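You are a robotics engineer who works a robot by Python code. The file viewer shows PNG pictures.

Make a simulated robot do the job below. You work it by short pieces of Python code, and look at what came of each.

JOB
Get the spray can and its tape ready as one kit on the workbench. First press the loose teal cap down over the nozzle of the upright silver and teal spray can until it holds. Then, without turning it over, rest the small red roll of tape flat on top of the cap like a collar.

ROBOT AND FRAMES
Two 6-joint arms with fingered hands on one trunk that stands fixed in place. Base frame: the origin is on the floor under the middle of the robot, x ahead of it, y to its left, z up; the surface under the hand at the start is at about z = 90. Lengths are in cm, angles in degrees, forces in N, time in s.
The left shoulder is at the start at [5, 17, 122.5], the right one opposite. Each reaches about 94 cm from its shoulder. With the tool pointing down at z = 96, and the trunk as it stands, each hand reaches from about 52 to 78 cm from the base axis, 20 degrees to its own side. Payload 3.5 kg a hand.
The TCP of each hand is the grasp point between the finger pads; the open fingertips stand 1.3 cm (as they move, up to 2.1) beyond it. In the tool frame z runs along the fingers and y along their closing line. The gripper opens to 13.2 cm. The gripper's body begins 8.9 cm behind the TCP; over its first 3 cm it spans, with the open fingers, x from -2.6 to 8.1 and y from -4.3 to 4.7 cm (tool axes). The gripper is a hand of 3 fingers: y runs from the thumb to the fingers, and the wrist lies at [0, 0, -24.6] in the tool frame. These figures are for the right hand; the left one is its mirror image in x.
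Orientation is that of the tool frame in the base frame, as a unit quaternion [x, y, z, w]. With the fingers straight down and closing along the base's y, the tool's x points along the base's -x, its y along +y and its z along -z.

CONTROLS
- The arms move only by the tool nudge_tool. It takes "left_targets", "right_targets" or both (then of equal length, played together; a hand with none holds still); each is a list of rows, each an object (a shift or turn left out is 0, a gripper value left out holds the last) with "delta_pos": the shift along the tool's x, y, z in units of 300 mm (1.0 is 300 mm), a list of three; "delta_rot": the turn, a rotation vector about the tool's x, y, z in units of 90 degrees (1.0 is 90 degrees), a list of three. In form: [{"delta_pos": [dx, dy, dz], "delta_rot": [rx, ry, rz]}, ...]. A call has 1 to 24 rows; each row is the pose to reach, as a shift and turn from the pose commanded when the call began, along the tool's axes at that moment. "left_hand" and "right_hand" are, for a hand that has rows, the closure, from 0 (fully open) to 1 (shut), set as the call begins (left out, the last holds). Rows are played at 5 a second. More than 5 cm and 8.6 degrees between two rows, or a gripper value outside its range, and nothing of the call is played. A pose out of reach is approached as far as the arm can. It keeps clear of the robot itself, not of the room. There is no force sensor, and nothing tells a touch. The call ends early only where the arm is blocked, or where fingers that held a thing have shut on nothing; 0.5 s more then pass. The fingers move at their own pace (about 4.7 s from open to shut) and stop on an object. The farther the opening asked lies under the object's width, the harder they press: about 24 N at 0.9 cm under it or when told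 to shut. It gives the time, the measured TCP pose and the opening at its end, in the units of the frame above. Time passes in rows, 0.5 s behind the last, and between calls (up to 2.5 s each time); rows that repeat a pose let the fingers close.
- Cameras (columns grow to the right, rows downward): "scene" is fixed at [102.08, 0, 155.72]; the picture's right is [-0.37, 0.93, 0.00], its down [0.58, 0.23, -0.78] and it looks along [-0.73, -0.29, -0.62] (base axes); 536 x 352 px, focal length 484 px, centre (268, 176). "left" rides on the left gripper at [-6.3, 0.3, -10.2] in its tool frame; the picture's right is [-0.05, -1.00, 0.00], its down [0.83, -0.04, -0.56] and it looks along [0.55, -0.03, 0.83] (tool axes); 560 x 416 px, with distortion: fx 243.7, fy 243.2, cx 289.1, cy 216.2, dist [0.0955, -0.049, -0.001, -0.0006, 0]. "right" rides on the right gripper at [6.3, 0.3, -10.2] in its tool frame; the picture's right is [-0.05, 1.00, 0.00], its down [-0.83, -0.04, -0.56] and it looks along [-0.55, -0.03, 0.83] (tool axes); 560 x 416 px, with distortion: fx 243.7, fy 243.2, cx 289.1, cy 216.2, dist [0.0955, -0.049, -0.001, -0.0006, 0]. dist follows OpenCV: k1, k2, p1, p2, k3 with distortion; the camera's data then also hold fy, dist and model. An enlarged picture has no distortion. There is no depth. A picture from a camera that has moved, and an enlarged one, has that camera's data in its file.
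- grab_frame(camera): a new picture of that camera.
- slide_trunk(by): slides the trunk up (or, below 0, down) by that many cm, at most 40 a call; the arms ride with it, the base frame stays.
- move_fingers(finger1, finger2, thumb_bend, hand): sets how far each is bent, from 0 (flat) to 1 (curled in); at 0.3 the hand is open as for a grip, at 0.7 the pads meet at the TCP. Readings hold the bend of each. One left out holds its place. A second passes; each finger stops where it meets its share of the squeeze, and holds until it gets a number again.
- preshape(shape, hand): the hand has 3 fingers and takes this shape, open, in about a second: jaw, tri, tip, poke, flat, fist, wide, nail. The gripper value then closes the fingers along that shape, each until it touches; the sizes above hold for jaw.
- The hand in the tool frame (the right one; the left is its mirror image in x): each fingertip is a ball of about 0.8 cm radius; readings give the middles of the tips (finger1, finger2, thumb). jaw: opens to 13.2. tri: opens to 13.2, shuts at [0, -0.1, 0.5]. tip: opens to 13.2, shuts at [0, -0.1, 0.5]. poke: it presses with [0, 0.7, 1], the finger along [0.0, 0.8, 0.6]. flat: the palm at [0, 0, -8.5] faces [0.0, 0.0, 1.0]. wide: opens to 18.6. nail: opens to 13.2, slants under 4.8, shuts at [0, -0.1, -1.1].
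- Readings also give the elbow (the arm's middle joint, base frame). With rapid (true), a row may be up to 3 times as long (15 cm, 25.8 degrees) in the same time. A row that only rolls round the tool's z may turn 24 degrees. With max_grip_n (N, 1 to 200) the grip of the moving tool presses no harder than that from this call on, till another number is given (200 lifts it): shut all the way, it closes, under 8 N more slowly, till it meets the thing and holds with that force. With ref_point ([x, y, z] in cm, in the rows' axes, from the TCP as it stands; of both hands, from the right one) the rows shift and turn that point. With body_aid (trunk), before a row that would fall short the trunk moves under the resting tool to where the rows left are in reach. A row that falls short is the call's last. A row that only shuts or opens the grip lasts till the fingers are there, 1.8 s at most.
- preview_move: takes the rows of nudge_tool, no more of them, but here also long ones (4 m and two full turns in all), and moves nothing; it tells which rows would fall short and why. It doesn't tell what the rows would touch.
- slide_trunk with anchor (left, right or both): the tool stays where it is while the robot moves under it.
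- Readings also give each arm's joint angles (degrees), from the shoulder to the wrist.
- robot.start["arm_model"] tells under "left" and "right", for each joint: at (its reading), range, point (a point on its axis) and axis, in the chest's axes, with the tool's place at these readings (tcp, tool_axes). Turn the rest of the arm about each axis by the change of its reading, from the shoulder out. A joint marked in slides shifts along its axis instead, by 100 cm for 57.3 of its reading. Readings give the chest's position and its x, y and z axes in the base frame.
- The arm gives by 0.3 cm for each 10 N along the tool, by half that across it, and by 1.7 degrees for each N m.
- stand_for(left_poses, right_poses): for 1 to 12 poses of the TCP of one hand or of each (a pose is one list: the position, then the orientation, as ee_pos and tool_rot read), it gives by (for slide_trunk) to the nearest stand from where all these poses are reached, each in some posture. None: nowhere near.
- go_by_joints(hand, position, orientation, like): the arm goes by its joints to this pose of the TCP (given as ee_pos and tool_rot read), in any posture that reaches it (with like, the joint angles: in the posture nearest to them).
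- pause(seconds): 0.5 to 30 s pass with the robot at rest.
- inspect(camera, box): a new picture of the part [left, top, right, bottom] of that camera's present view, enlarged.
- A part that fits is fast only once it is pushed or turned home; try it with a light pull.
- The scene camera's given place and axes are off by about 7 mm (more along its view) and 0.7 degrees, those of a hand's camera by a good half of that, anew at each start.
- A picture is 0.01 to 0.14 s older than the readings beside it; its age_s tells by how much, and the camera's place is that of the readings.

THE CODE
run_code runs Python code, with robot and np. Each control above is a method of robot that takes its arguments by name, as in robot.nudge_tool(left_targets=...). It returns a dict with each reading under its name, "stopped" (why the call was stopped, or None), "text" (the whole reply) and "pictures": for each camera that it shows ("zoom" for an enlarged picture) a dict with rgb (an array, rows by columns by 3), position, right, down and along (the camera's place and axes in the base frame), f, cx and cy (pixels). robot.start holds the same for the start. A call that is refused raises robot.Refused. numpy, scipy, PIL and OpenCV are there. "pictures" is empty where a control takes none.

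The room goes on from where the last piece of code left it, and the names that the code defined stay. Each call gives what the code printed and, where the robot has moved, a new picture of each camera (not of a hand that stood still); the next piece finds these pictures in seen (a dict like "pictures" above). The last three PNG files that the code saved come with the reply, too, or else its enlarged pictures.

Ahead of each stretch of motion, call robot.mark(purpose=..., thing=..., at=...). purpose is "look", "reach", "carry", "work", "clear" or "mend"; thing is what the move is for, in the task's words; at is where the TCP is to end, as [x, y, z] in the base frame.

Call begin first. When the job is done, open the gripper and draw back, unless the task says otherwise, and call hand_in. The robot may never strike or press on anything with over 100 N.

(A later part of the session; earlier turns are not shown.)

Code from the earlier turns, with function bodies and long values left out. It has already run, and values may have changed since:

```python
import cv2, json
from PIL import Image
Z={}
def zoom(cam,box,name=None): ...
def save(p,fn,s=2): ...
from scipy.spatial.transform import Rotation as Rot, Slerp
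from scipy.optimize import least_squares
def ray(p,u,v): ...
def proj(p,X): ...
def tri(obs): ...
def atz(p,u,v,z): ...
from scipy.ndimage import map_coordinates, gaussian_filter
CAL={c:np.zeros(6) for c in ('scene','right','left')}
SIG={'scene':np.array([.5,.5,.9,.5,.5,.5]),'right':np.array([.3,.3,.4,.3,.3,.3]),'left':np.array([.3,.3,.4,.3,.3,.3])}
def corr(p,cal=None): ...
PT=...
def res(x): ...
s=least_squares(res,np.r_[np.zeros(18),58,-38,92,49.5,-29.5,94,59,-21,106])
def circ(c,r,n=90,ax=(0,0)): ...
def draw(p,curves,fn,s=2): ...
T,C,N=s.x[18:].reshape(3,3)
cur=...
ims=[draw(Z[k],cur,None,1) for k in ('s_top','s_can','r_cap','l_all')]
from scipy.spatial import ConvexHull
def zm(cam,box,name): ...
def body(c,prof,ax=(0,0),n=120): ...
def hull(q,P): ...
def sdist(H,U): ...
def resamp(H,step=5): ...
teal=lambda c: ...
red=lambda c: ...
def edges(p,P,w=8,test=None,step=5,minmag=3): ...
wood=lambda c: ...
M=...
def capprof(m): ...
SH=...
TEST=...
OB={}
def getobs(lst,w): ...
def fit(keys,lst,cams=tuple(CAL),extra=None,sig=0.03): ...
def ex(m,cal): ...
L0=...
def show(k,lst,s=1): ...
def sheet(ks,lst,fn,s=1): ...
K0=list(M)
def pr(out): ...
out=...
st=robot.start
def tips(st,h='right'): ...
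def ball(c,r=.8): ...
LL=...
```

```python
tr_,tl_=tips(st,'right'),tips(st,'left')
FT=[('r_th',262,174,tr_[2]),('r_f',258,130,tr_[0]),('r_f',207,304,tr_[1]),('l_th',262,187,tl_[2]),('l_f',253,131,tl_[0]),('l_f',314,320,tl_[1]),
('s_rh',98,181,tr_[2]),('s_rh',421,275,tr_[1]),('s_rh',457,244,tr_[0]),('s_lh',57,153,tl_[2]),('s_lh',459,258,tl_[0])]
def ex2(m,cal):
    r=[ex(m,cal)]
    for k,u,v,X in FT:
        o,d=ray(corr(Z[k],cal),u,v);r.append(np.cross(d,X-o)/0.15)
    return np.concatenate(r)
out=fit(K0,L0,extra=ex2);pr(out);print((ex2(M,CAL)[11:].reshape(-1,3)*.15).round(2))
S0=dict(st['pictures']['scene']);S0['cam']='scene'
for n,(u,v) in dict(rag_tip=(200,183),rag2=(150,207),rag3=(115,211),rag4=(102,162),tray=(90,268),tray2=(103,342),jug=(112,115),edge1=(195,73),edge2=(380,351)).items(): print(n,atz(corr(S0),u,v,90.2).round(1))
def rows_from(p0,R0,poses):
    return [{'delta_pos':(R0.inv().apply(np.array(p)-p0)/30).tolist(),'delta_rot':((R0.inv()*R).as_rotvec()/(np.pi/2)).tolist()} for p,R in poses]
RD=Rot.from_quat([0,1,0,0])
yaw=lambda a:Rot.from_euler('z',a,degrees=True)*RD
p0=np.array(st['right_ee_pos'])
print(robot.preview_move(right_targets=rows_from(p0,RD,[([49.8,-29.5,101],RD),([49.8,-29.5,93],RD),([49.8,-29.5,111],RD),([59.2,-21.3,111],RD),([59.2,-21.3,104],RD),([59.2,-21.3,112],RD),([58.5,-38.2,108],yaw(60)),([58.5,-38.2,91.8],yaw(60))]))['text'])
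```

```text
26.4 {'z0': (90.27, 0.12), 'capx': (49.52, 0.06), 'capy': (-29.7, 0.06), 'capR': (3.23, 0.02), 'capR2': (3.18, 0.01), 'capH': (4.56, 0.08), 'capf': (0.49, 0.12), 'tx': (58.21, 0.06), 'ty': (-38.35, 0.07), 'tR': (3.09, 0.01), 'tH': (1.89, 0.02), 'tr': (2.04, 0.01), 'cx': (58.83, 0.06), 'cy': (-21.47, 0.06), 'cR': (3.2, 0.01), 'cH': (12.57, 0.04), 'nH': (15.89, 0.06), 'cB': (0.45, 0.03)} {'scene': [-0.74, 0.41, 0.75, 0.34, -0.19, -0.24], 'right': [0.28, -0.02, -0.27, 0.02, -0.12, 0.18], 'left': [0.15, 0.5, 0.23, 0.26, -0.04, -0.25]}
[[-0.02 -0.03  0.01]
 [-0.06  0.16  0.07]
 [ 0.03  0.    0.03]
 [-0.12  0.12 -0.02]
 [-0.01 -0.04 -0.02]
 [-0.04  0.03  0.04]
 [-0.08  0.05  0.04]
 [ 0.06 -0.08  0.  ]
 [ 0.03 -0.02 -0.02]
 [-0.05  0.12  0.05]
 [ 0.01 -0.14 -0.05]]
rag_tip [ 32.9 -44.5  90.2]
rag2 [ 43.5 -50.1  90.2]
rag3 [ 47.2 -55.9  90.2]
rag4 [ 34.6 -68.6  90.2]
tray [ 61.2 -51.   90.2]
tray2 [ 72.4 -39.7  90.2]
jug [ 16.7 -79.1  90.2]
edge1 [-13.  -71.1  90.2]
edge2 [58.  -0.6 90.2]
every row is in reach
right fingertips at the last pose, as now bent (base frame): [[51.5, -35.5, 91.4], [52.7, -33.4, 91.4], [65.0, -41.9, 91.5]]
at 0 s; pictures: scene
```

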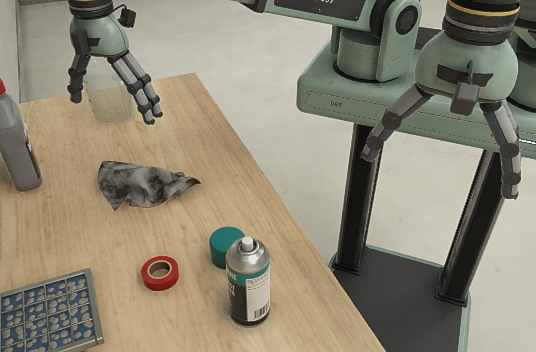

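```python
from scipy.special import comb
cmd={'p':np.array(st['right_ee_pos'],float),'R':Rot.from_quat(st['right_tool_rot'])}
LOG=[]
def bez(P,n=200):
    P=np.array(P,float);k=len(P)-1;t=np.linspace(0,1,n)[:,None]
    return sum(comb(k,i)*t**i*(1-t)**(k-i)*P[i] for i in range(k+1))
def plan(ctrl,n,R=None,curve=None,rspan=(0,1)):
    B=bez([cmd['p']]+list(ctrl)) if curve is None else curve
    L=np.r_[0,np.cumsum(np.linalg.norm(np.diff(B,axis=0),axis=1))]
    t=np.arange(1,n+1)/n;s=(1-np.cos(np.pi*t))/2
    R=cmd['R'] if R is None else R;sl=Slerp([0,1],Rot.concatenate([cmd['R'],R]))
    return [(np.array([np.interp(a*L[-1],L,B[:,i]) for i in range(3)]),sl(float(np.clip((a-rspan[0])/(rspan[1]-rspan[0]),0,1)))) for a in s]
def rep(r):
    e=(Rot.from_quat(r['right_tool_rot'])*cmd['R'].inv()).as_rotvec(degrees=True)
    print('t',r['clock'],'stop',r['stopped'],'cmd',cmd['p'].round(2),'meas',r['right_ee_pos'],'rot err',e.round(2),'open',r['right_opening'],r['right_fingertips'],r['right_bend'],'chest',r['chest position'])
def play(poses,**kw):
    global last
    last=robot.nudge_tool(right_targets=rows_from(cmd['p'],cmd['R'],poses),**kw)
    cmd['p'],cmd['R']=np.array(poses[-1][0],float),poses[-1][1]
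    LOG.append((cmd['p'].copy(),last));rep(last)
    if last['stopped']: print(last['text'])
    return last
def autoz(cam,P,name,mar=8):
    p=robot.grab_frame(camera=cam)['pictures'][cam];p['cam']=cam
    U=proj(corr(p),P);h,w=p['rgb'].shape[:2]
    lo=np.maximum(U.min(0)-mar,0);hi=np.minimum(U.max(0)+mar,[w,h])
    return zm(cam,[lo[0],lo[1],hi[0],hi[1]],name)
g=[49.5,-29.75,99.0]
robot.mark(purpose='reach',thing='teal cap',at=[49.5,-29.75,93.0])
r=play(plan([[49.0,-35,114],[49.5,-29.75,108],g],11),right_hand=0.25)
print(r['text'])
```

```text
t 3.4 stop None cmd [ 49.5  -29.75  99.  ] meas [49.43, -29.9, 99.02] rot err [0. 0. 0.] open 9.76 [[1.22, 5.65, 0.51], [-1.23, 5.67, 0.55], [-0.05, -5.93, 0.38]] [0.4, 0.4, 0.41] chest [0.01, 0.01, 122.46]
clock: 3.4
left_ee_pos: [55.85, 0.54, 123.44]
left_tool_rot: [0.0, 1.0, -0.001, 0.004]
left_opening: 13.18
left_shape: jaw
left_bend: [0.3, 0.3, 0.3]
left_fingertips: [[-1.21, 7.39, 0.52], [1.2, 7.37, 0.54], [0.01, -7.54, 0.4]]
left_joint angles: [-17.9, 115.6, 0.0, 9.8, 0.0, -115.2, 107.9]
left_elbow: [46.93, 3.36, 143.65]
right_ee_pos: [49.43, -29.9, 99.02]
right_tool_rot: [0.0, 1.0, 0.0, 0.0]
right_opening: 9.76
right_shape: jaw
right_bend: [0.4, 0.4, 0.41]
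right_fingertips: [[1.22, 5.65, 0.51], [-1.23, 5.67, 0.55], [-0.05, -5.93, 0.38]]
right_joint angles: [16.0, 91.6, 0.0, 2.5, 0.0, -91.6, -106.1]
right_elbow: [39.71, -26.99, 123.39]
right joints allow a turn about the tool's z of: [270.0, -60.0]
trunk travel left (down, up): [-71.0, 0.0]
chest position: [0.01, 0.01, 122.46]
chest axes: [[1.0, 0.0, -0.0001], [0.0, 1.0, 0.0003], [0.0001, -0.0003, 1.0]]
at 3 s; pictures: scene, right
```

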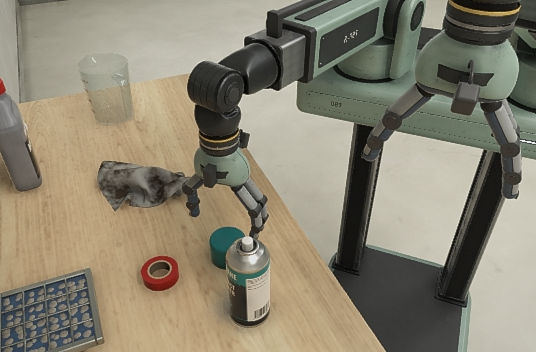

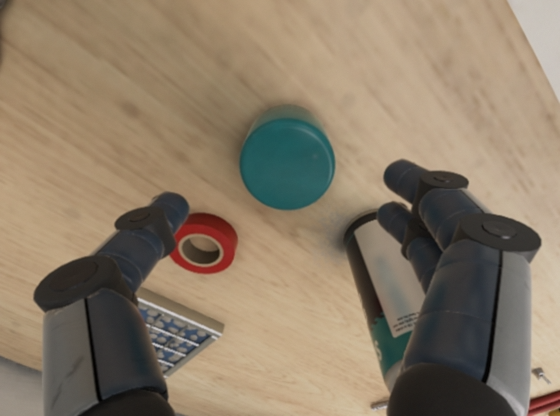

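```python
autoz('right',SH['cap'](M),'r2_cap');autoz('right',SH['tape'](M),'r2_tape');autoz('right',SH['can'](M),'r2_can')
L1=[('r2_cap','cap'),('r2_tape','tape'),('r2_tape','tin'),('r2_can','can')]
sheet(['r2_cap','r2_tape','r2_can'],L1,'a.png')
for w in (12,5,3):
    getobs(L1,w);out=fit(K0,L0+L1,extra=ex2)
pr(out)
sheet(['r2_cap','r2_tape','r2_can'],L1,'b.png')
```

```text
35.5 {'z0': (90.09, 0.07), 'capx': (49.49, 0.06), 'capy': (-29.72, 0.05), 'capR': (3.25, 0.01), 'capR2': (3.18, 0.01), 'capH': (4.55, 0.07), 'capf': (0.46, 0.11), 'tx': (58.23, 0.06), 'ty': (-38.39, 0.06), 'tR': (3.1, 0.01), 'tH': (1.9, 0.01), 'tr': (2.04, 0.0), 'cx': (58.82, 0.06), 'cy': (-21.47, 0.05), 'cR': (3.21, 0.01), 'cH': (12.63, 0.02), 'nH': (15.95, 0.04), 'cB': (0.41, 0.02)} {'scene': [-0.78, 0.34, 0.58, 0.24, -0.15, -0.25], 'right': [0.32, 0.07, -0.26, 0.19, -0.29, -0.02], 'left': [0.09, 0.55, 0.26, 0.33, -0.05, -0.32]}
at 3 s; pictures: a.png, b.png
```

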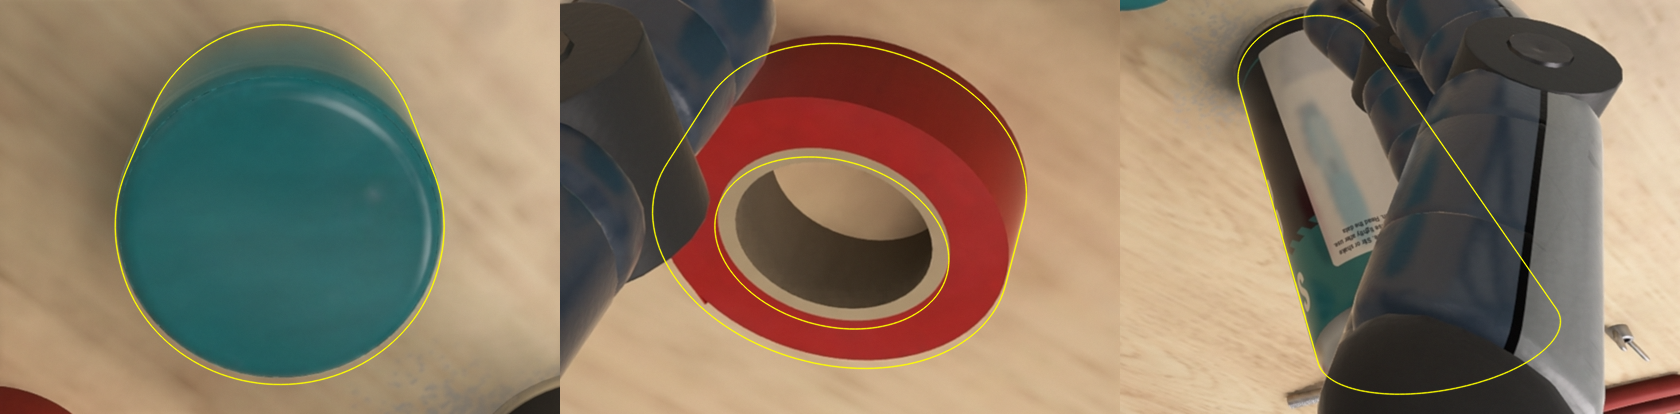

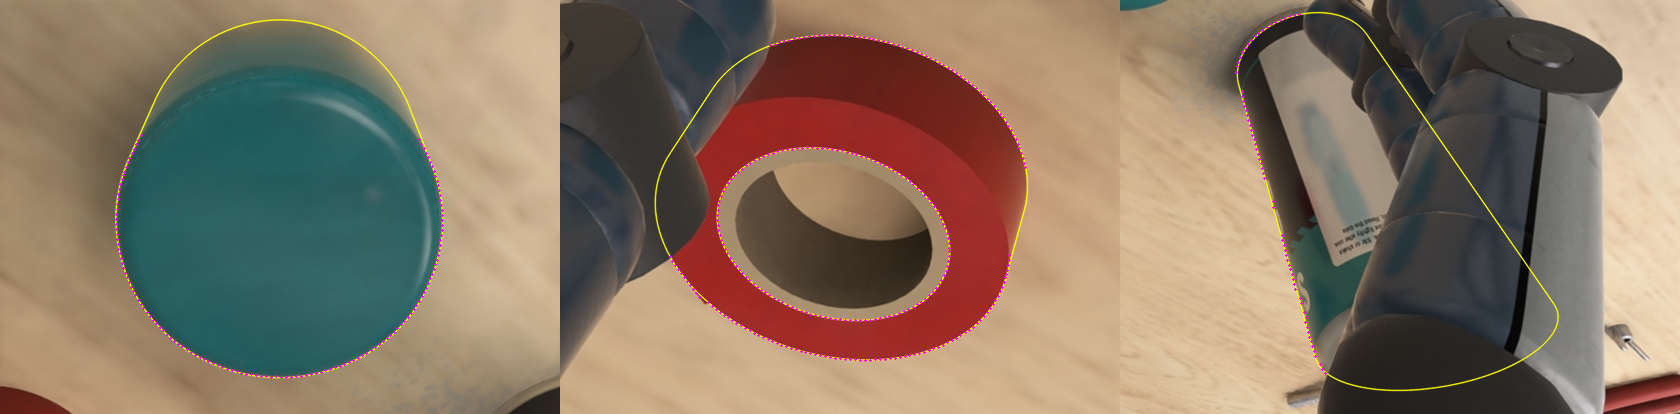

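```python
r=play(plan([[49.55,-29.58,93.1]],5))
r=play([(cmd['p'],cmd['R'])],right_hand=1.0,max_grip_n=22)
```

```text
t 4.9 stop None cmd [ 49.55 -29.58  93.1 ] meas [49.51, -29.63, 93.25] rot err [0. 0. 0.] open 9.76 [[1.22, 5.65, 0.51], [-1.23, 5.67, 0.55], [-0.05, -5.93, 0.38]] [0.4, 0.4, 0.41] chest [0.01, 0.01, 122.46]
t 7.3 stop None cmd [ 49.55 -29.58  93.1 ] meas [49.52, -29.65, 93.26] rot err [0. 0. 0.] open 5.74 [[1.2, 3.39, 0.52], [-1.24, 3.42, 0.46], [-0.02, -4.1, 0.4]] [0.54, 0.54, 0.51] chest [0.01, 0.01, 122.46]
at 7 s; pictures: scene, right
```

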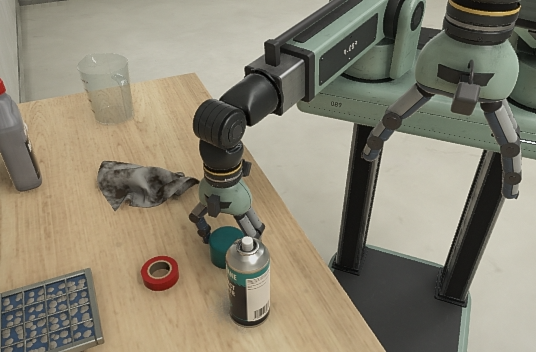

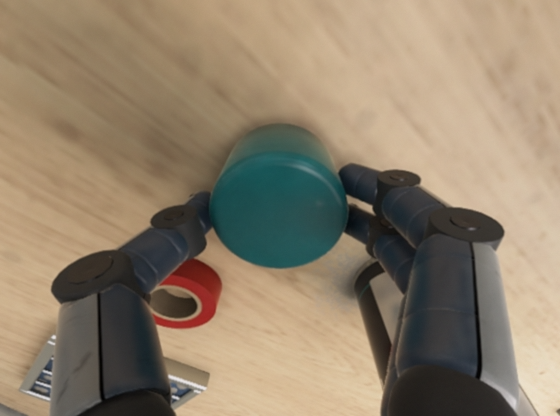

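```python
def newcap(tag,c):
    M.update({tag+'x':c[0],tag+'y':c[1],tag+'z':c[2],tag+'a':0.,tag+'b':0.})
    SH[tag]=lambda m:body([m[tag+'x'],m[tag+'y'],m[tag+'z']],capprof(m),(m[tag+'a'],m[tag+'b']))
    TEST[tag]=TEST['cap']
    return [tag+s for s in 'xyzab']
KG=newcap('g',[49.5,-29.9,M['z0']])
LG=[]
for c in CAL:
    autoz(c,SH['g'](M),c+'_g',14);LG.append((c+'_g','g'))
for w in (12,5,3):
    getobs(LG,w);out=fit(KG,LG,cams=())
pr(out);sheet([k for k,_ in LG],LG,'a.png')
```

```text
8.7 {'gx': (49.41, 0.02), 'gy': (-29.82, 0.02), 'gz': (90.13, 0.01), 'ga': (-0.29, 0.52), 'gb': (1.16, 0.38)} {'scene': [-0.78, 0.34, 0.58, 0.24, -0.15, -0.25], 'right': [0.32, 0.07, -0.26, 0.19, -0.29, -0.02], 'left': [0.09, 0.55, 0.26, 0.33, -0.05, -0.32]}
at 7 s; pictures: a.png
```

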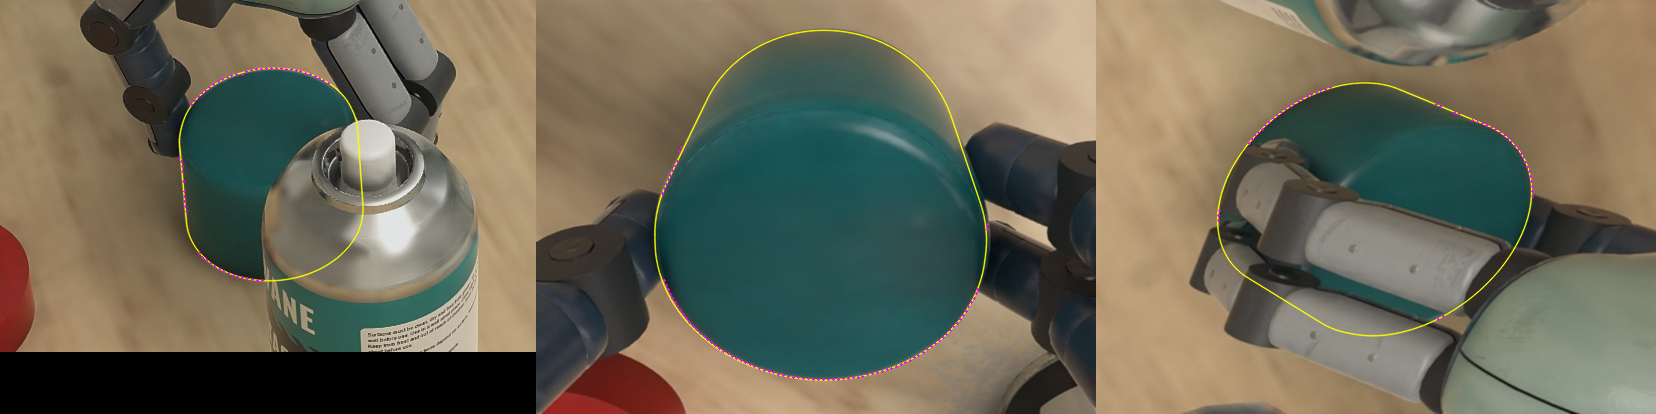

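```python
tg=[58.92,-21.25,109.9]
ps=plan([[49.55,-29.58,108],[49.55,-29.58,117],[tg[0],tg[1],115],tg],14)
for p,_ in ps:
    d=np.hypot(p[0]-M['cx'],p[1]-M['cy']);print(round(d,1),round(p[2]-3.1,1))
    assert d>10.5 or p[2]-3.1>106.7
robot.mark(purpose='carry',thing='teal cap',at=tg)
r=play(ps)
```

```text
12.3 90.4
12.3 91.5
12.3 93.4
12.3 95.8
12.1 98.8
11.7 102.0
10.9 105.3
9.3 108.3
6.6 110.2
3.7 110.4
1.5 109.6
0.2 108.3
0.2 107.2
0.2 106.8
t 10.5 stop None cmd [ 58.92 -21.25 109.9 ] meas [58.91, -21.29, 110.1] rot err [0.   0.11 0.  ] open 5.73 [[1.2, 3.39, 0.52], [-1.24, 3.42, 0.46], [0.04, -4.06, 0.3]] [0.54, 0.54, 0.51] chest [0.03, 0.02, 122.46]
at 11 s; pictures: scene, right
```

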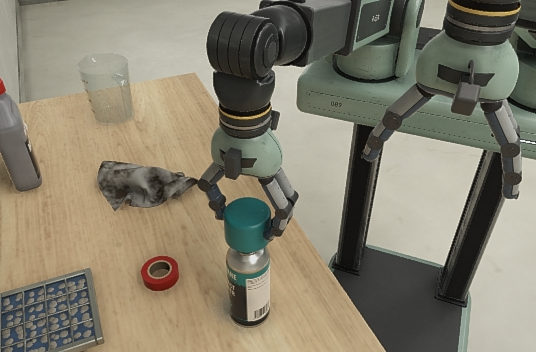

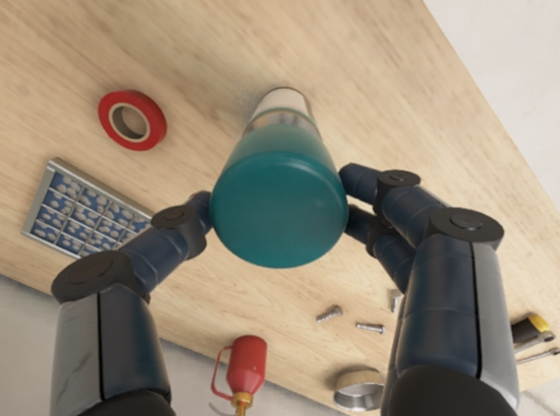

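```python
KH=newcap('h',[58.83,-21.46,106.95])
TEST['h']=lambda a,b:teal(a)>0.06 and teal(b)<0.02
LH=[]
for c in CAL:
    autoz(c,np.vstack([SH['h'](M),SH['lab'](M)]),c+'_h',8);LH.append((c+'_h','h'))
autoz('right',SH['tape'](M),'r3_tape')
L2=[('r3_tape','tape'),('r3_tape','tin'),('scene_h','lab'),('left_h','lab'),('right_h','lab')]
for w in (12,5,3):
    getobs(LH+L2,w);out=fit(KH,LH,cams=())
pr(out);print(M['cx'],M['cy'])
for c,f in zip(CAL,'abc'): sheet([c+'_h'],LH+L2,f+'.png',2)
print(Z['left_h']['position'],Z['l_can']['position'],Z['left_h']['along'],Z['l_can']['along'])
```

```text
18.7 {'hx': (58.85, 0.02), 'hy': (-21.39, 0.03), 'hz': (107.08, 0.01), 'ha': (-0.57, 0.54), 'hb': (-1.98, 0.55)} {'scene': [-0.78, 0.34, 0.58, 0.24, -0.15, -0.25], 'right': [0.32, 0.07, -0.26, 0.19, -0.29, -0.02], 'left': [0.09, 0.55, 0.26, 0.33, -0.05, -0.32]}
58.815258045872376 -21.472817041149202
[ 62.07   1.01 133.54] [ 62.17   0.95 133.48] [-0.5476 -0.0303 -0.8362] [-0.548  -0.0297 -0.836 ]
at 11 s; pictures: a.png, b.png, c.png
```

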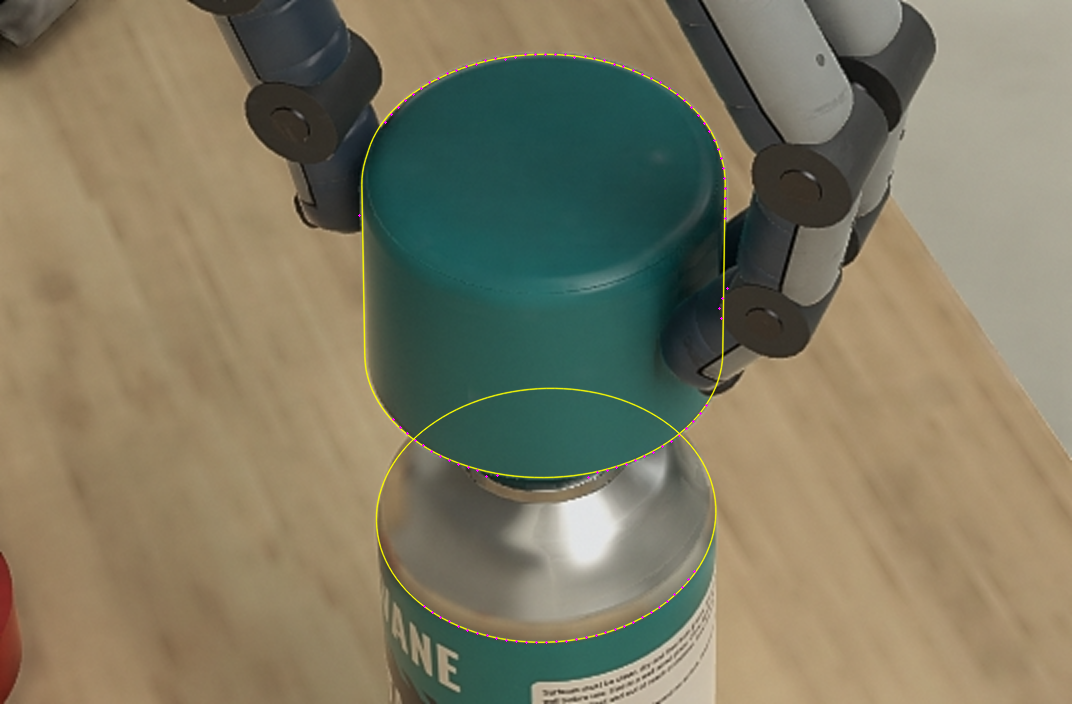

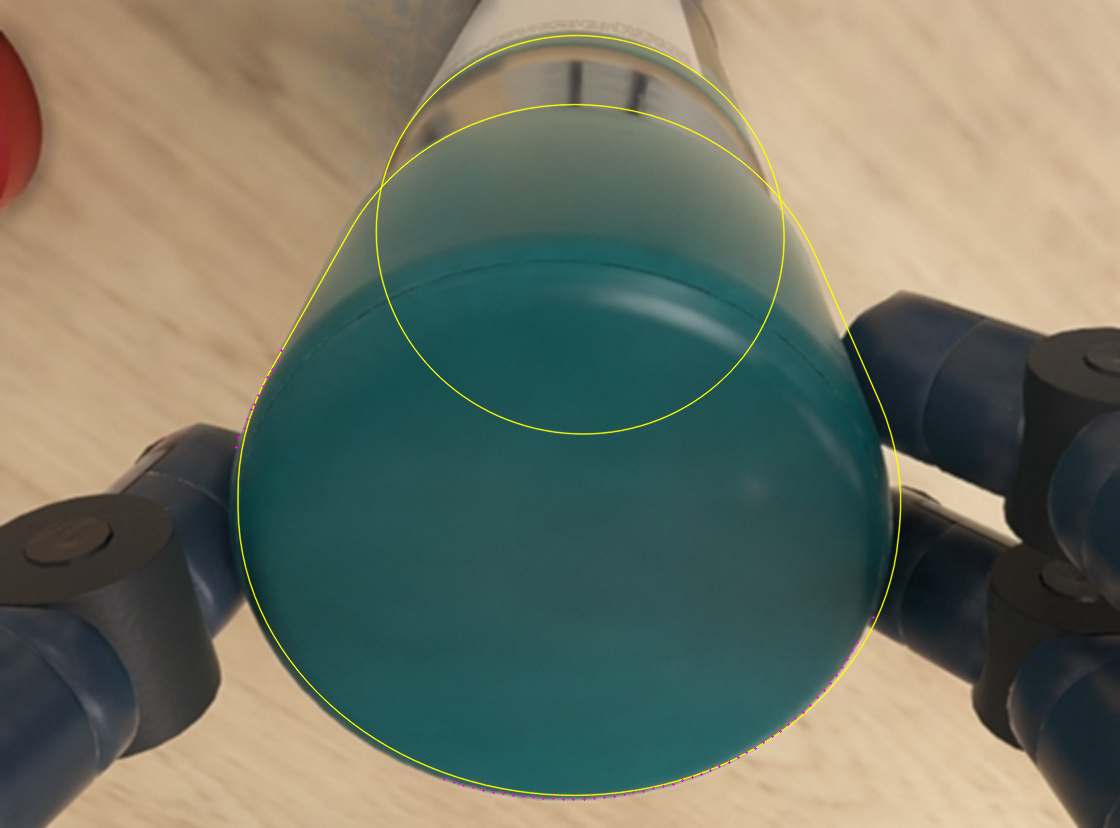

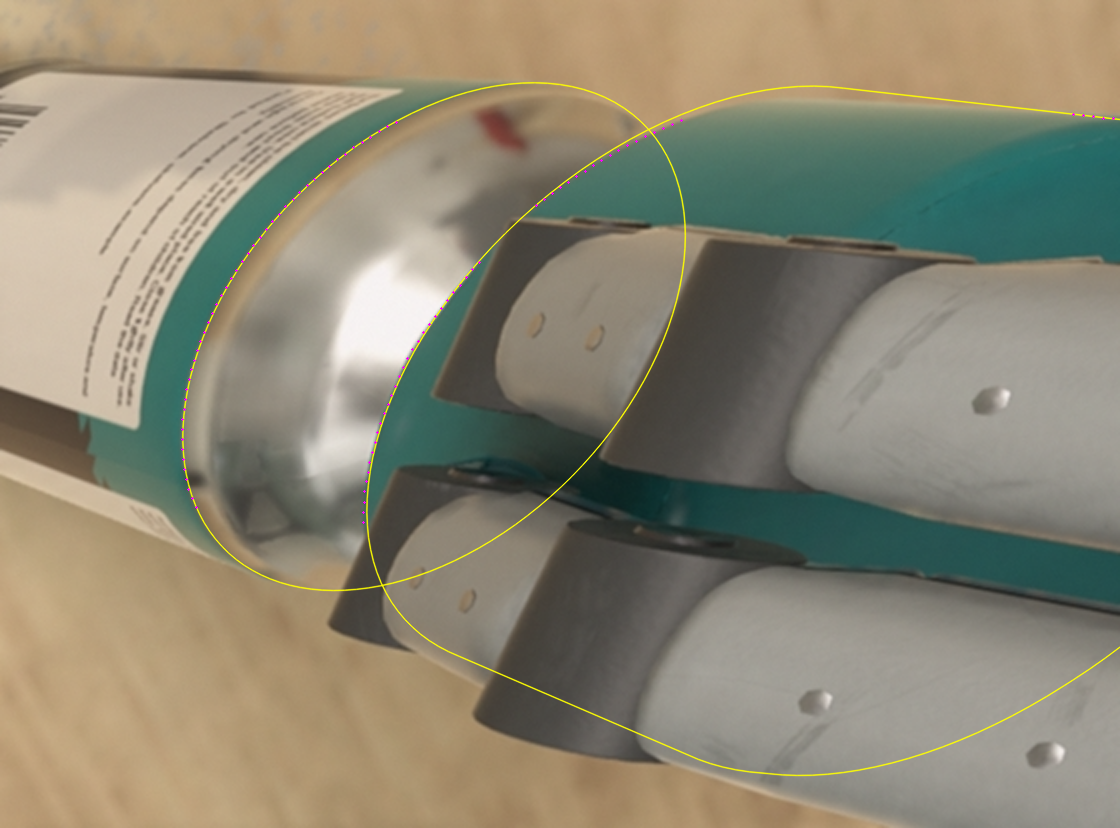

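```python
def gkey(p): return p['cam']+str(np.round(p['position'],2).tolist())
def corr(p,cal=None):
    cal=cal or CAL
    c=cal[p['cam']]+cal.get(gkey(p),0)
    Mx=np.stack([p['right'],p['down'],p['along']],1)
    q=dict(p);q['position']=p['position']+Mx@c[:3]
    Mx=Mx@Rot.from_rotvec(np.radians(c[3:])).as_matrix()
    q['right'],q['down'],q['along']=Mx.T
    return q
def groups(lst):
    g=sorted({gkey(Z[k]) for k,_ in lst if Z[k]['cam']!='scene'})
    for k in g:
        CAL.setdefault(k,np.zeros(6));SIG[k]=np.array([.05]*3+[.05]*3)
    return tuple(g)
CAMS=('scene','right','left')
def pr(out): print(round(out[0],1),{k:(float(a),float(b)) for k,(a,b) in out[1].items()})
ALL=L0+L1+L2+LH
M.update(ha=0,hb=0,hx=58.8,hy=-21.47)
TEST['h']=lambda a,b:teal(a)-teal(b)>0.04 and teal(b)<0.0 and teal(a)>-0.04
import time;t0=time.time()
for w in (6,3):
    for k,sn in LH: OB[k,sn]=edges(Z[k],SH[sn](M),w,TEST[sn],minmag=2.5)
    out=fit(K0+KH,ALL,cams=CAMS+groups(ALL),extra=ex2);pr(out);print(time.time()-t0)
print({k:v.round(2).tolist() for k,v in CAL.items()})
for c,f in zip(CAMS,'abc'): sheet([c+'_h'],LH+L2,f+'.png',2)
```

```text
47.2 {'z0': (90.13, 0.08), 'capx': (49.51, 0.06), 'capy': (-29.69, 0.05), 'capR': (3.24, 0.01), 'capR2': (3.18, 0.01), 'capH': (4.56, 0.07), 'capf': (0.47, 0.1), 'tx': (58.21, 0.06), 'ty': (-38.38, 0.06), 'tR': (3.1, 0.01), 'tH': (1.9, 0.01), 'tr': (2.04, 0.0), 'cx': (58.84, 0.06), 'cy': (-21.48, 0.05), 'cR': (3.21, 0.01), 'cH': (12.63, 0.03), 'nH': (15.95, 0.05), 'cB': (0.42, 0.02), 'hx': (58.75, 0.06), 'hy': (-21.41, 0.06), 'hz': (107.07, 0.07), 'ha': (-0.67, 0.36), 'hb': (0.26, 0.35)}
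8.385674476623535
44.8 {'z0': (90.13, 0.08), 'capx': (49.51, 0.06), 'capy': (-29.69, 0.05), 'capR': (3.24, 0.01), 'capR2': (3.18, 0.01), 'capH': (4.57, 0.07), 'capf': (0.49, 0.1), 'tx': (58.22, 0.06), 'ty': (-38.38, 0.06), 'tR': (3.1, 0.01), 'tH': (1.9, 0.01), 'tr': (2.04, 0.0), 'cx': (58.84, 0.06), 'cy': (-21.47, 0.05), 'cR': (3.21, 0.01), 'cH': (12.63, 0.03), 'nH': (15.95, 0.05), 'cB': (0.42, 0.02), 'hx': (58.74, 0.06), 'hy': (-21.41, 0.06), 'hz': (107.06, 0.07), 'ha': (-0.59, 0.35), 'hb': (0.47, 0.33)}
19.55056881904602
{'scene': [-0.94, 0.32, 0.57, 0.23, -0.02, -0.2], 'right': [0.37, 0.05, -0.3, 0.21, -0.34, 0.14], 'left': [0.13, 0.49, 0.2, 0.33, -0.13, -0.21], 'left[62.07, 1.01, 133.54]': [0.0, -0.0, 0.0, 0.0, 0.01, 0.0], 'left[62.17, 0.95, 133.48]': [0.0, 0.01, 0.0, 0.01, -0.01, -0.01], 'right[41.58, -49.42, 126.19]': [-0.0, -0.01, 0.0, -0.03, -0.01, -0.02], 'right[43.17, -29.52, 109.26]': [-0.01, 0.06, -0.0, -0.01, 0.02, 0.01], 'right[52.62, -20.93, 120.4]': [0.03, -0.06, -0.01, 0.04, -0.02, 0.01]}
at 11 s; pictures: a.png, b.png, c.png
```

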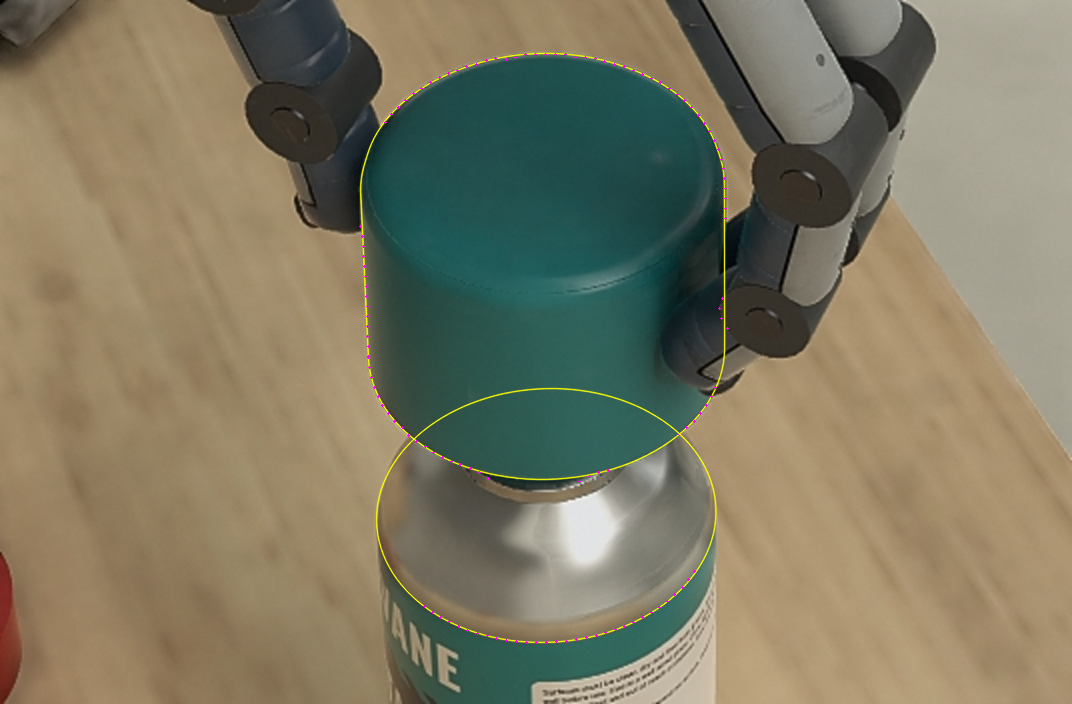

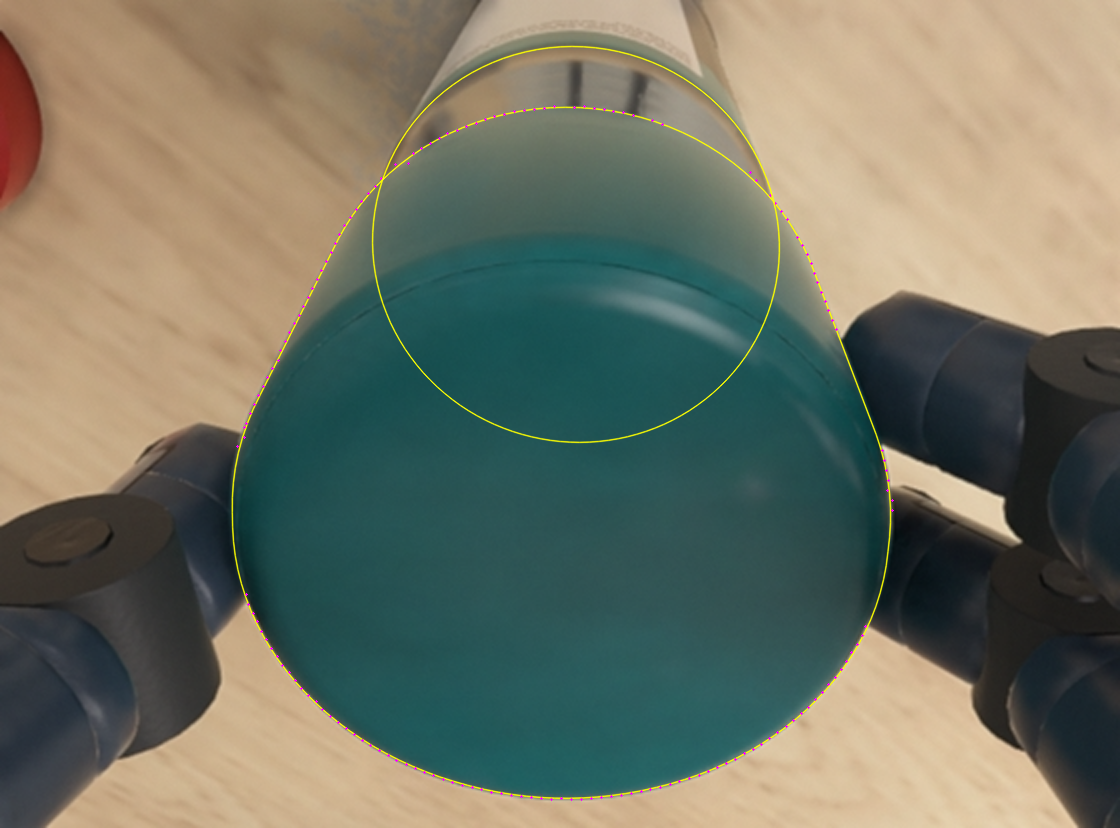

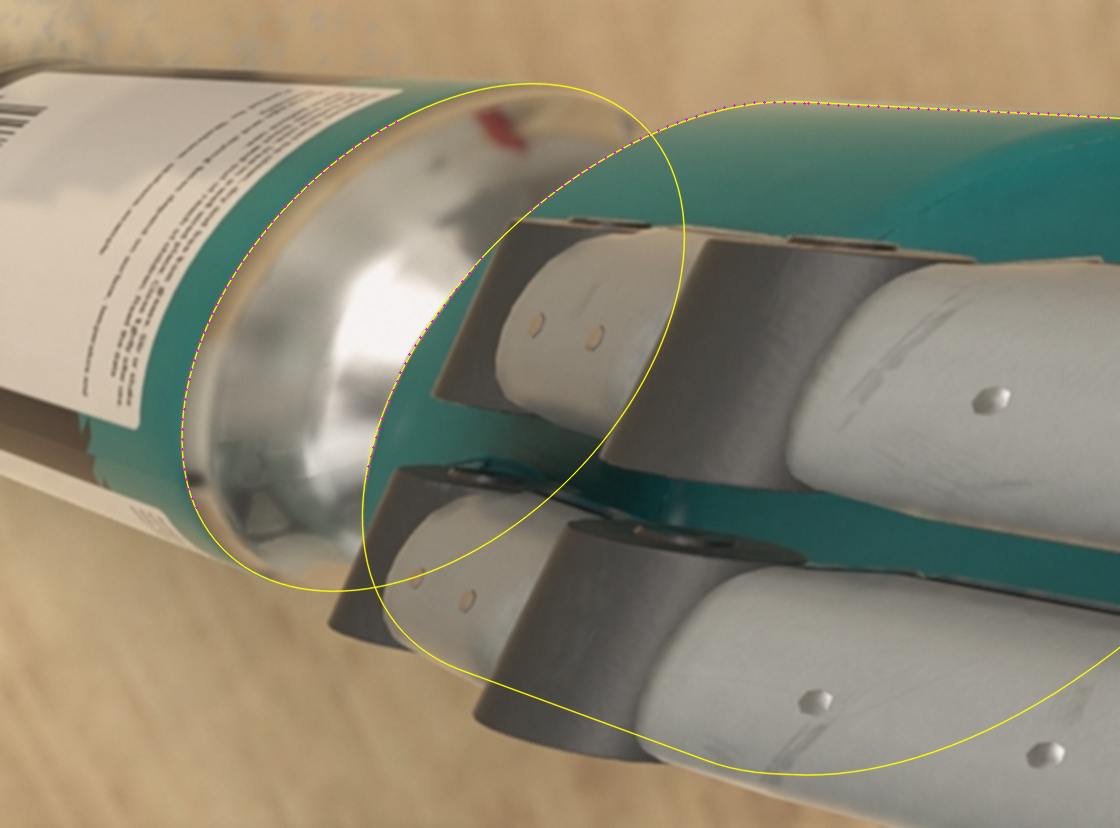

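```python
RP=Rot.from_rotvec(np.radians([0.45,-0.35,0]))*RD
px,py=59.0,-21.33
robot.mark(purpose='work',thing='teal cap pressed onto the spray can',at=[px,py,105.1])
r=play([(np.array([px,py,z]),RP) for z in (109.5,108.7,107.9,107.2,106.6,106.2,105.85,105.55,105.3,105.1)])
def meascap(tag,z,cams=('scene','left','right')):
    K=newcap(tag,[M['cx'],M['cy'],z]);TEST[tag]=TEST['h'];L=[]
    for c in cams:
        autoz(c,np.vstack([SH[tag](M),SH['lab'](M)-[0,0,1]]),c+'_'+tag,8);L.append((c+'_'+tag,tag))
    for w in (16,6,3):
        getobs(L,w);out=fit(K,L,cams=groups(L))
    pr(out);return L
L=meascap('p',r['right_ee_pos'][2]-3.04)
for c,f in zip(CAMS,'abc'): sheet([c+'_p'],L+[(c+'_p','lab')],f+'.png',2)
```

```text
t 12.7 stop None cmd [ 59.   -21.33 105.1 ] meas [58.95, -21.28, 106.02] rot err [-0.34 -0.22  0.11] open 5.76 [[1.2, 3.39, 0.52], [-1.25, 3.3, 0.52], [-0.02, -4.09, 0.4]] [0.55, 0.55, 0.5] chest [-0.1, 0.04, 122.38]
7.7 {'px': (58.8, 0.03), 'py': (-21.5, 0.02), 'pz': (103.1, 0.03), 'pa': (-0.12, 0.39), 'pb': (0.34, 0.29)}
at 13 s; pictures: scene, right, a.png, b.png, c.png
```

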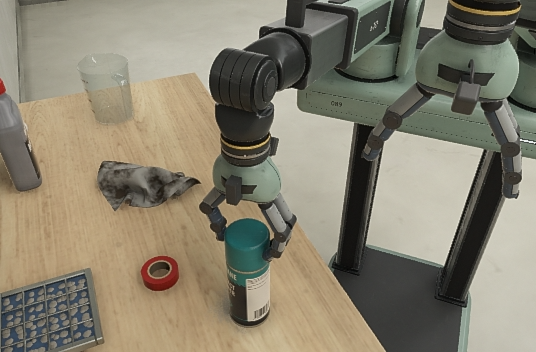

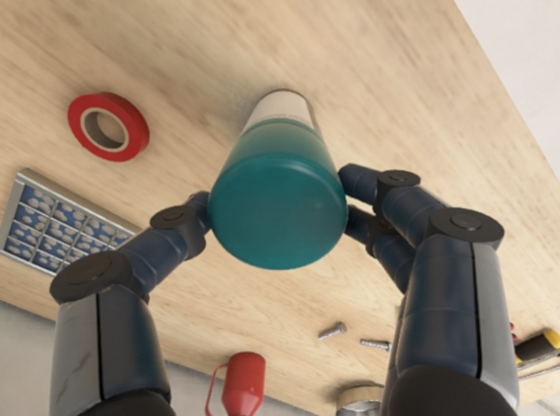

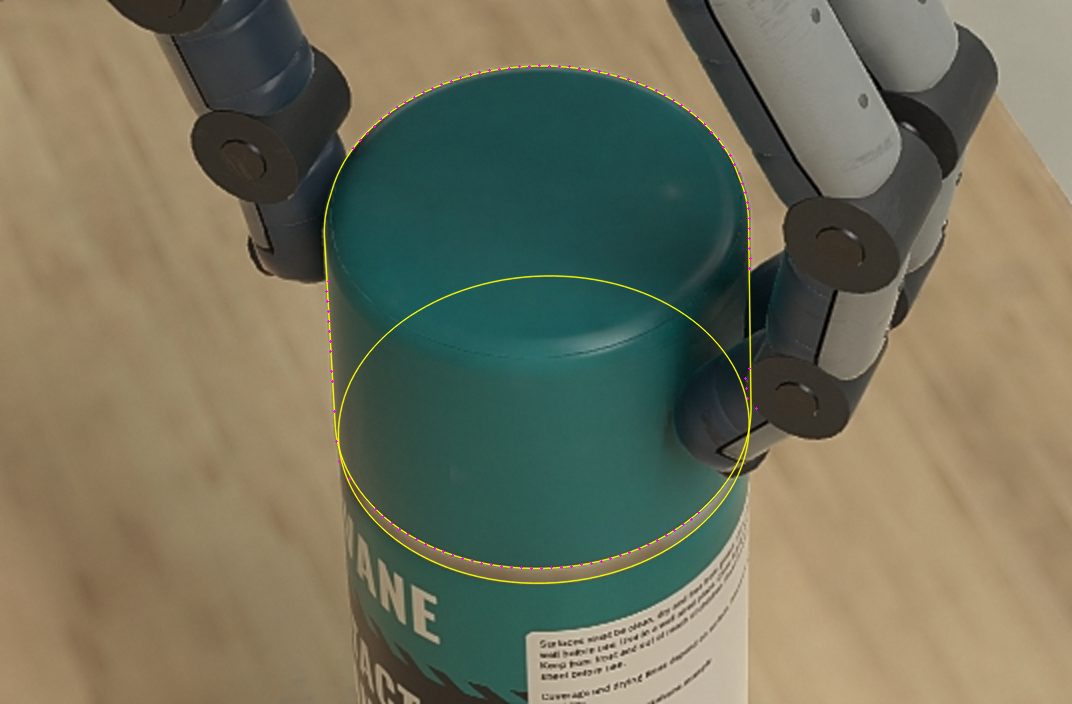

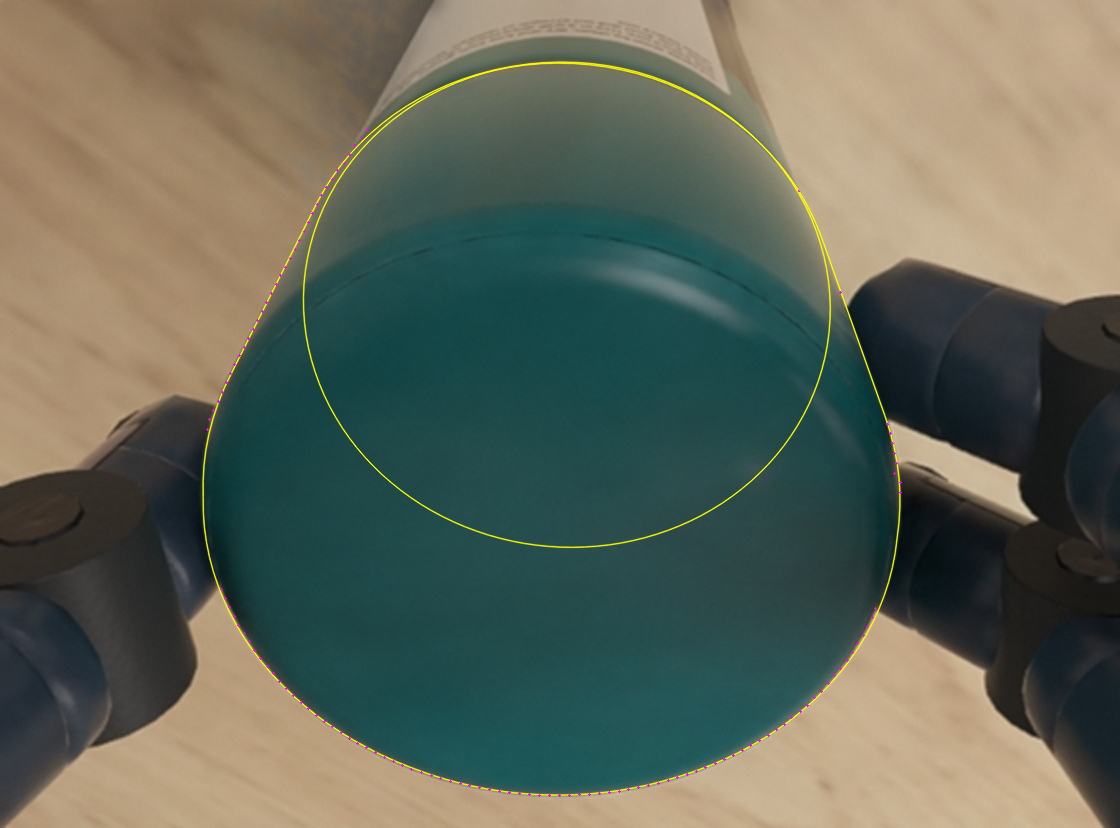

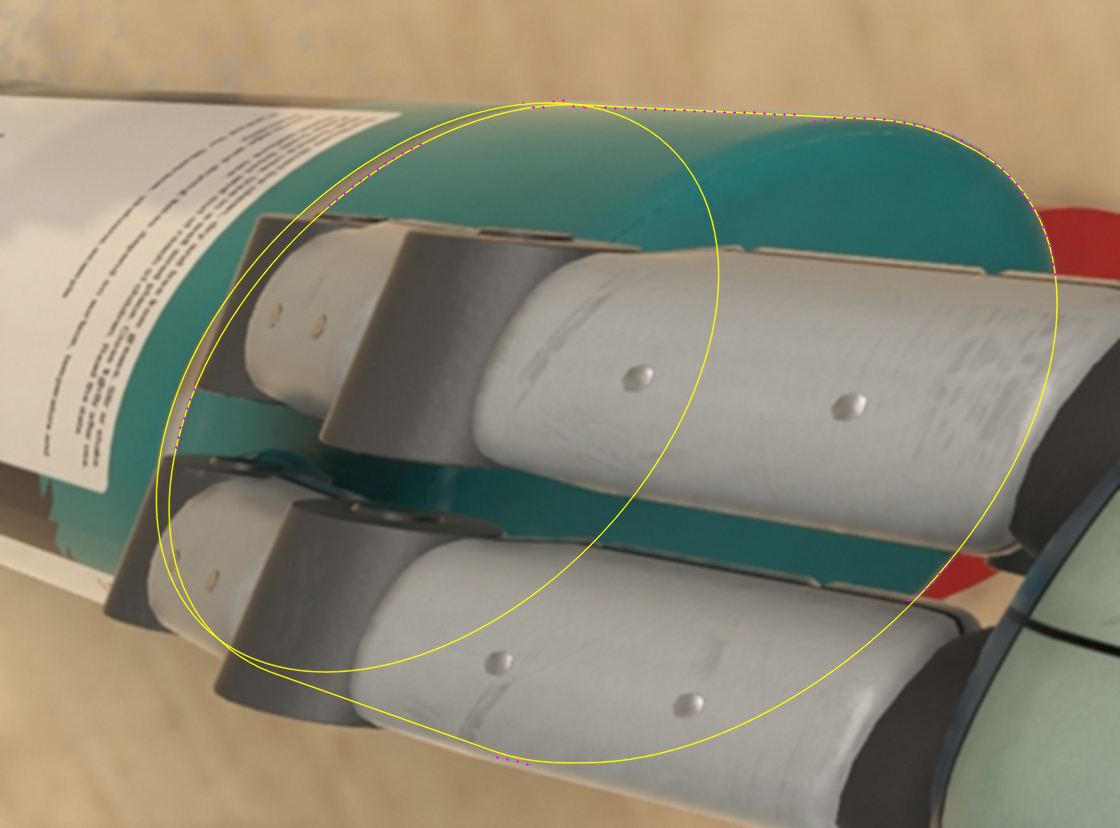

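```python
robot.mark(purpose='work',thing='teal cap pressed home',at=[px,py,104.65])
r=play([(np.array([px,py,z]),RP) for z in (104.85,104.65)])
L=meascap('q',103.05)
for c,f in zip(CAMS,'ab'): sheet([c+'_q'],L+[(c+'_q','lab')],f+'.png',2)
```

```text
t 13.3 stop None cmd [ 59.   -21.33 104.65] meas [58.98, -21.13, 105.97] rot err [-0.34 -0.45  0.11] open 5.82 [[1.2, 3.32, 0.38], [-1.13, 3.34, 0.37], [0.03, -4.12, 0.37]] [0.55, 0.55, 0.49] chest [-0.14, 0.07, 122.38]
6.8 {'qx': (58.76, 0.03), 'qy': (-21.51, 0.02), 'qz': (103.06, 0.03), 'qa': (-0.19, 0.39), 'qb': (0.35, 0.29)}
at 13 s; pictures: scene, a.png, b.png
```

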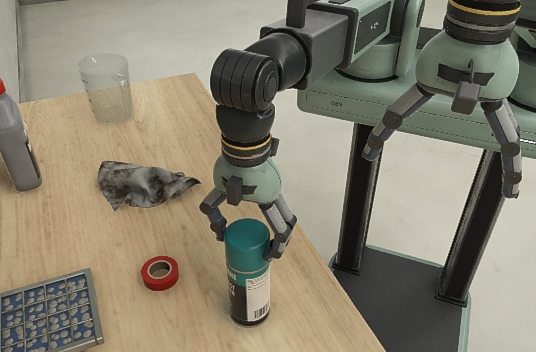

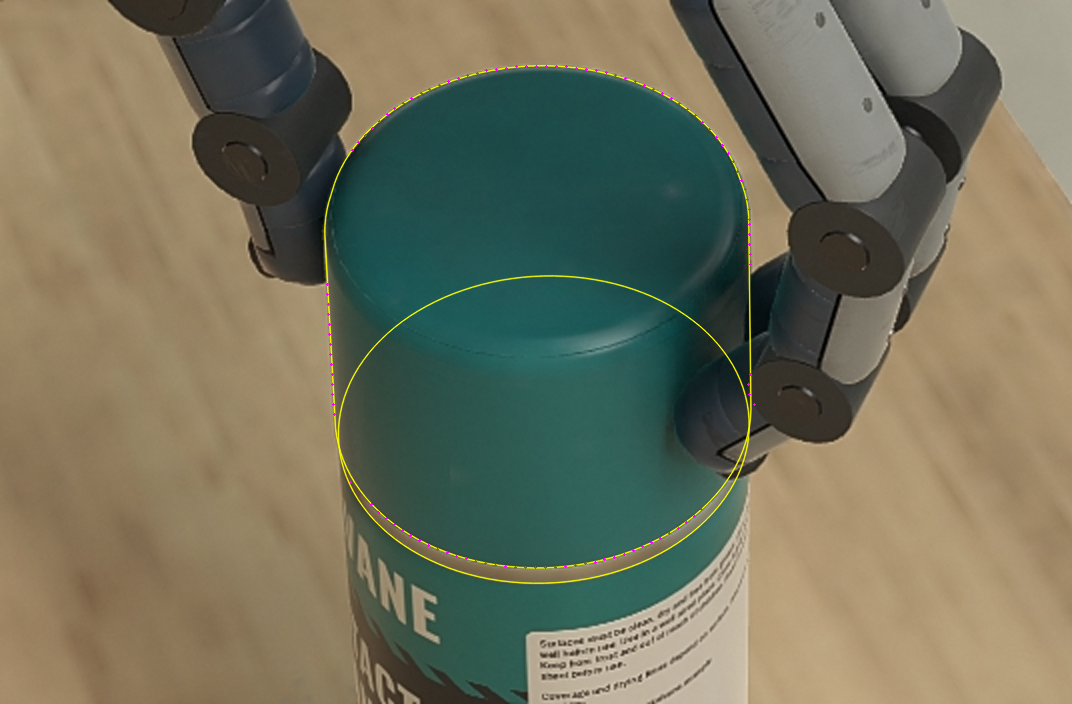

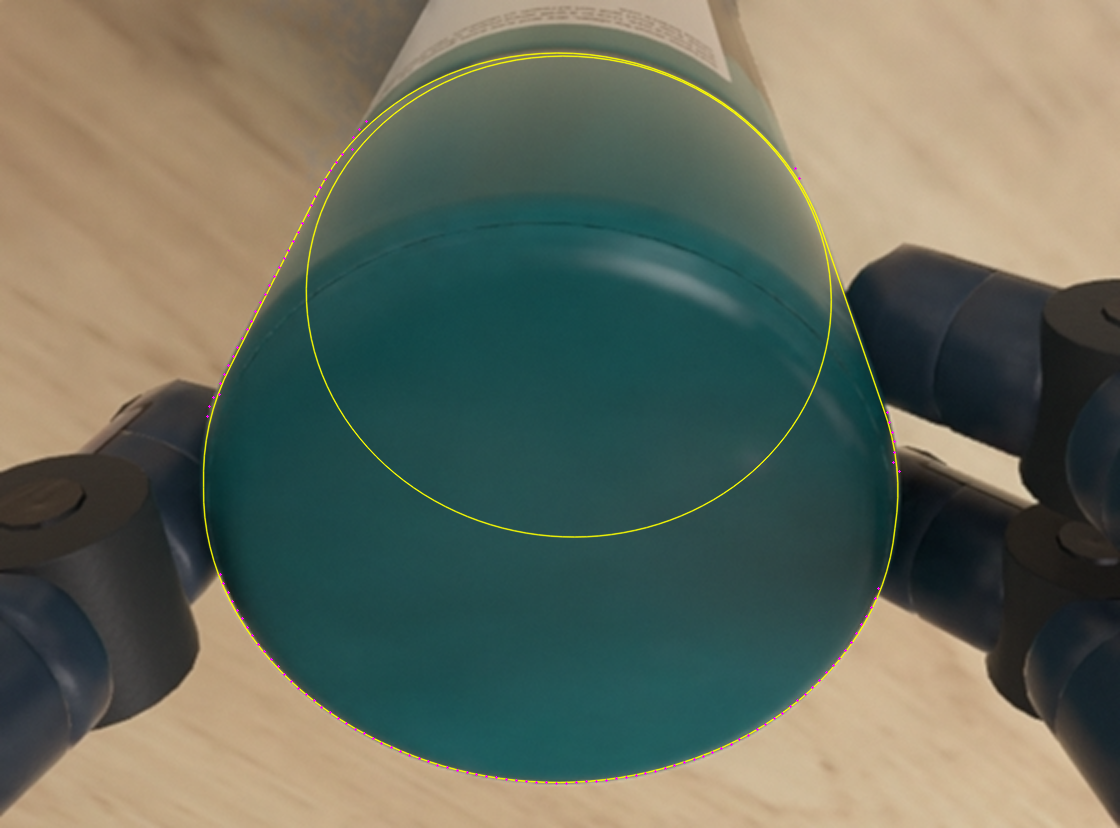

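```python
robot.mark(purpose='work',thing='light pull on the teal cap to check that it holds',at=[px,py,106.5])
r=play([(np.array([px,py,z]),RP) for z in (105.2,105.8,106.2,106.5)])
L=meascap('u',103.6)
sheet(['scene_u'],L+[('scene_u','lab')],'a.png',2)
zm('scene',[205,270,295,332],'s_bot2');sheet(['s_bot','s_bot2'],[('s_bot','can'),('s_bot2','can')],'b.png',1)
```

```text
t 14.6 stop None cmd [ 59.   -21.33 106.5 ] meas [58.94, -21.18, 106.55] rot err [-0.11 -0.11 -0.  ] open 5.82 [[1.17, 3.43, 0.53], [-1.26, 3.29, 0.52], [0.03, -4.12, 0.37]] [0.55, 0.55, 0.5] chest [0.09, 0.03, 122.43]
18.6 {'ux': (58.82, 0.03), 'uy': (-21.56, 0.02), 'uz': (103.49, 0.03), 'ua': (-0.31, 0.38), 'ub': (0.34, 0.3)}
at 15 s; pictures: scene, right, a.png, b.png
```

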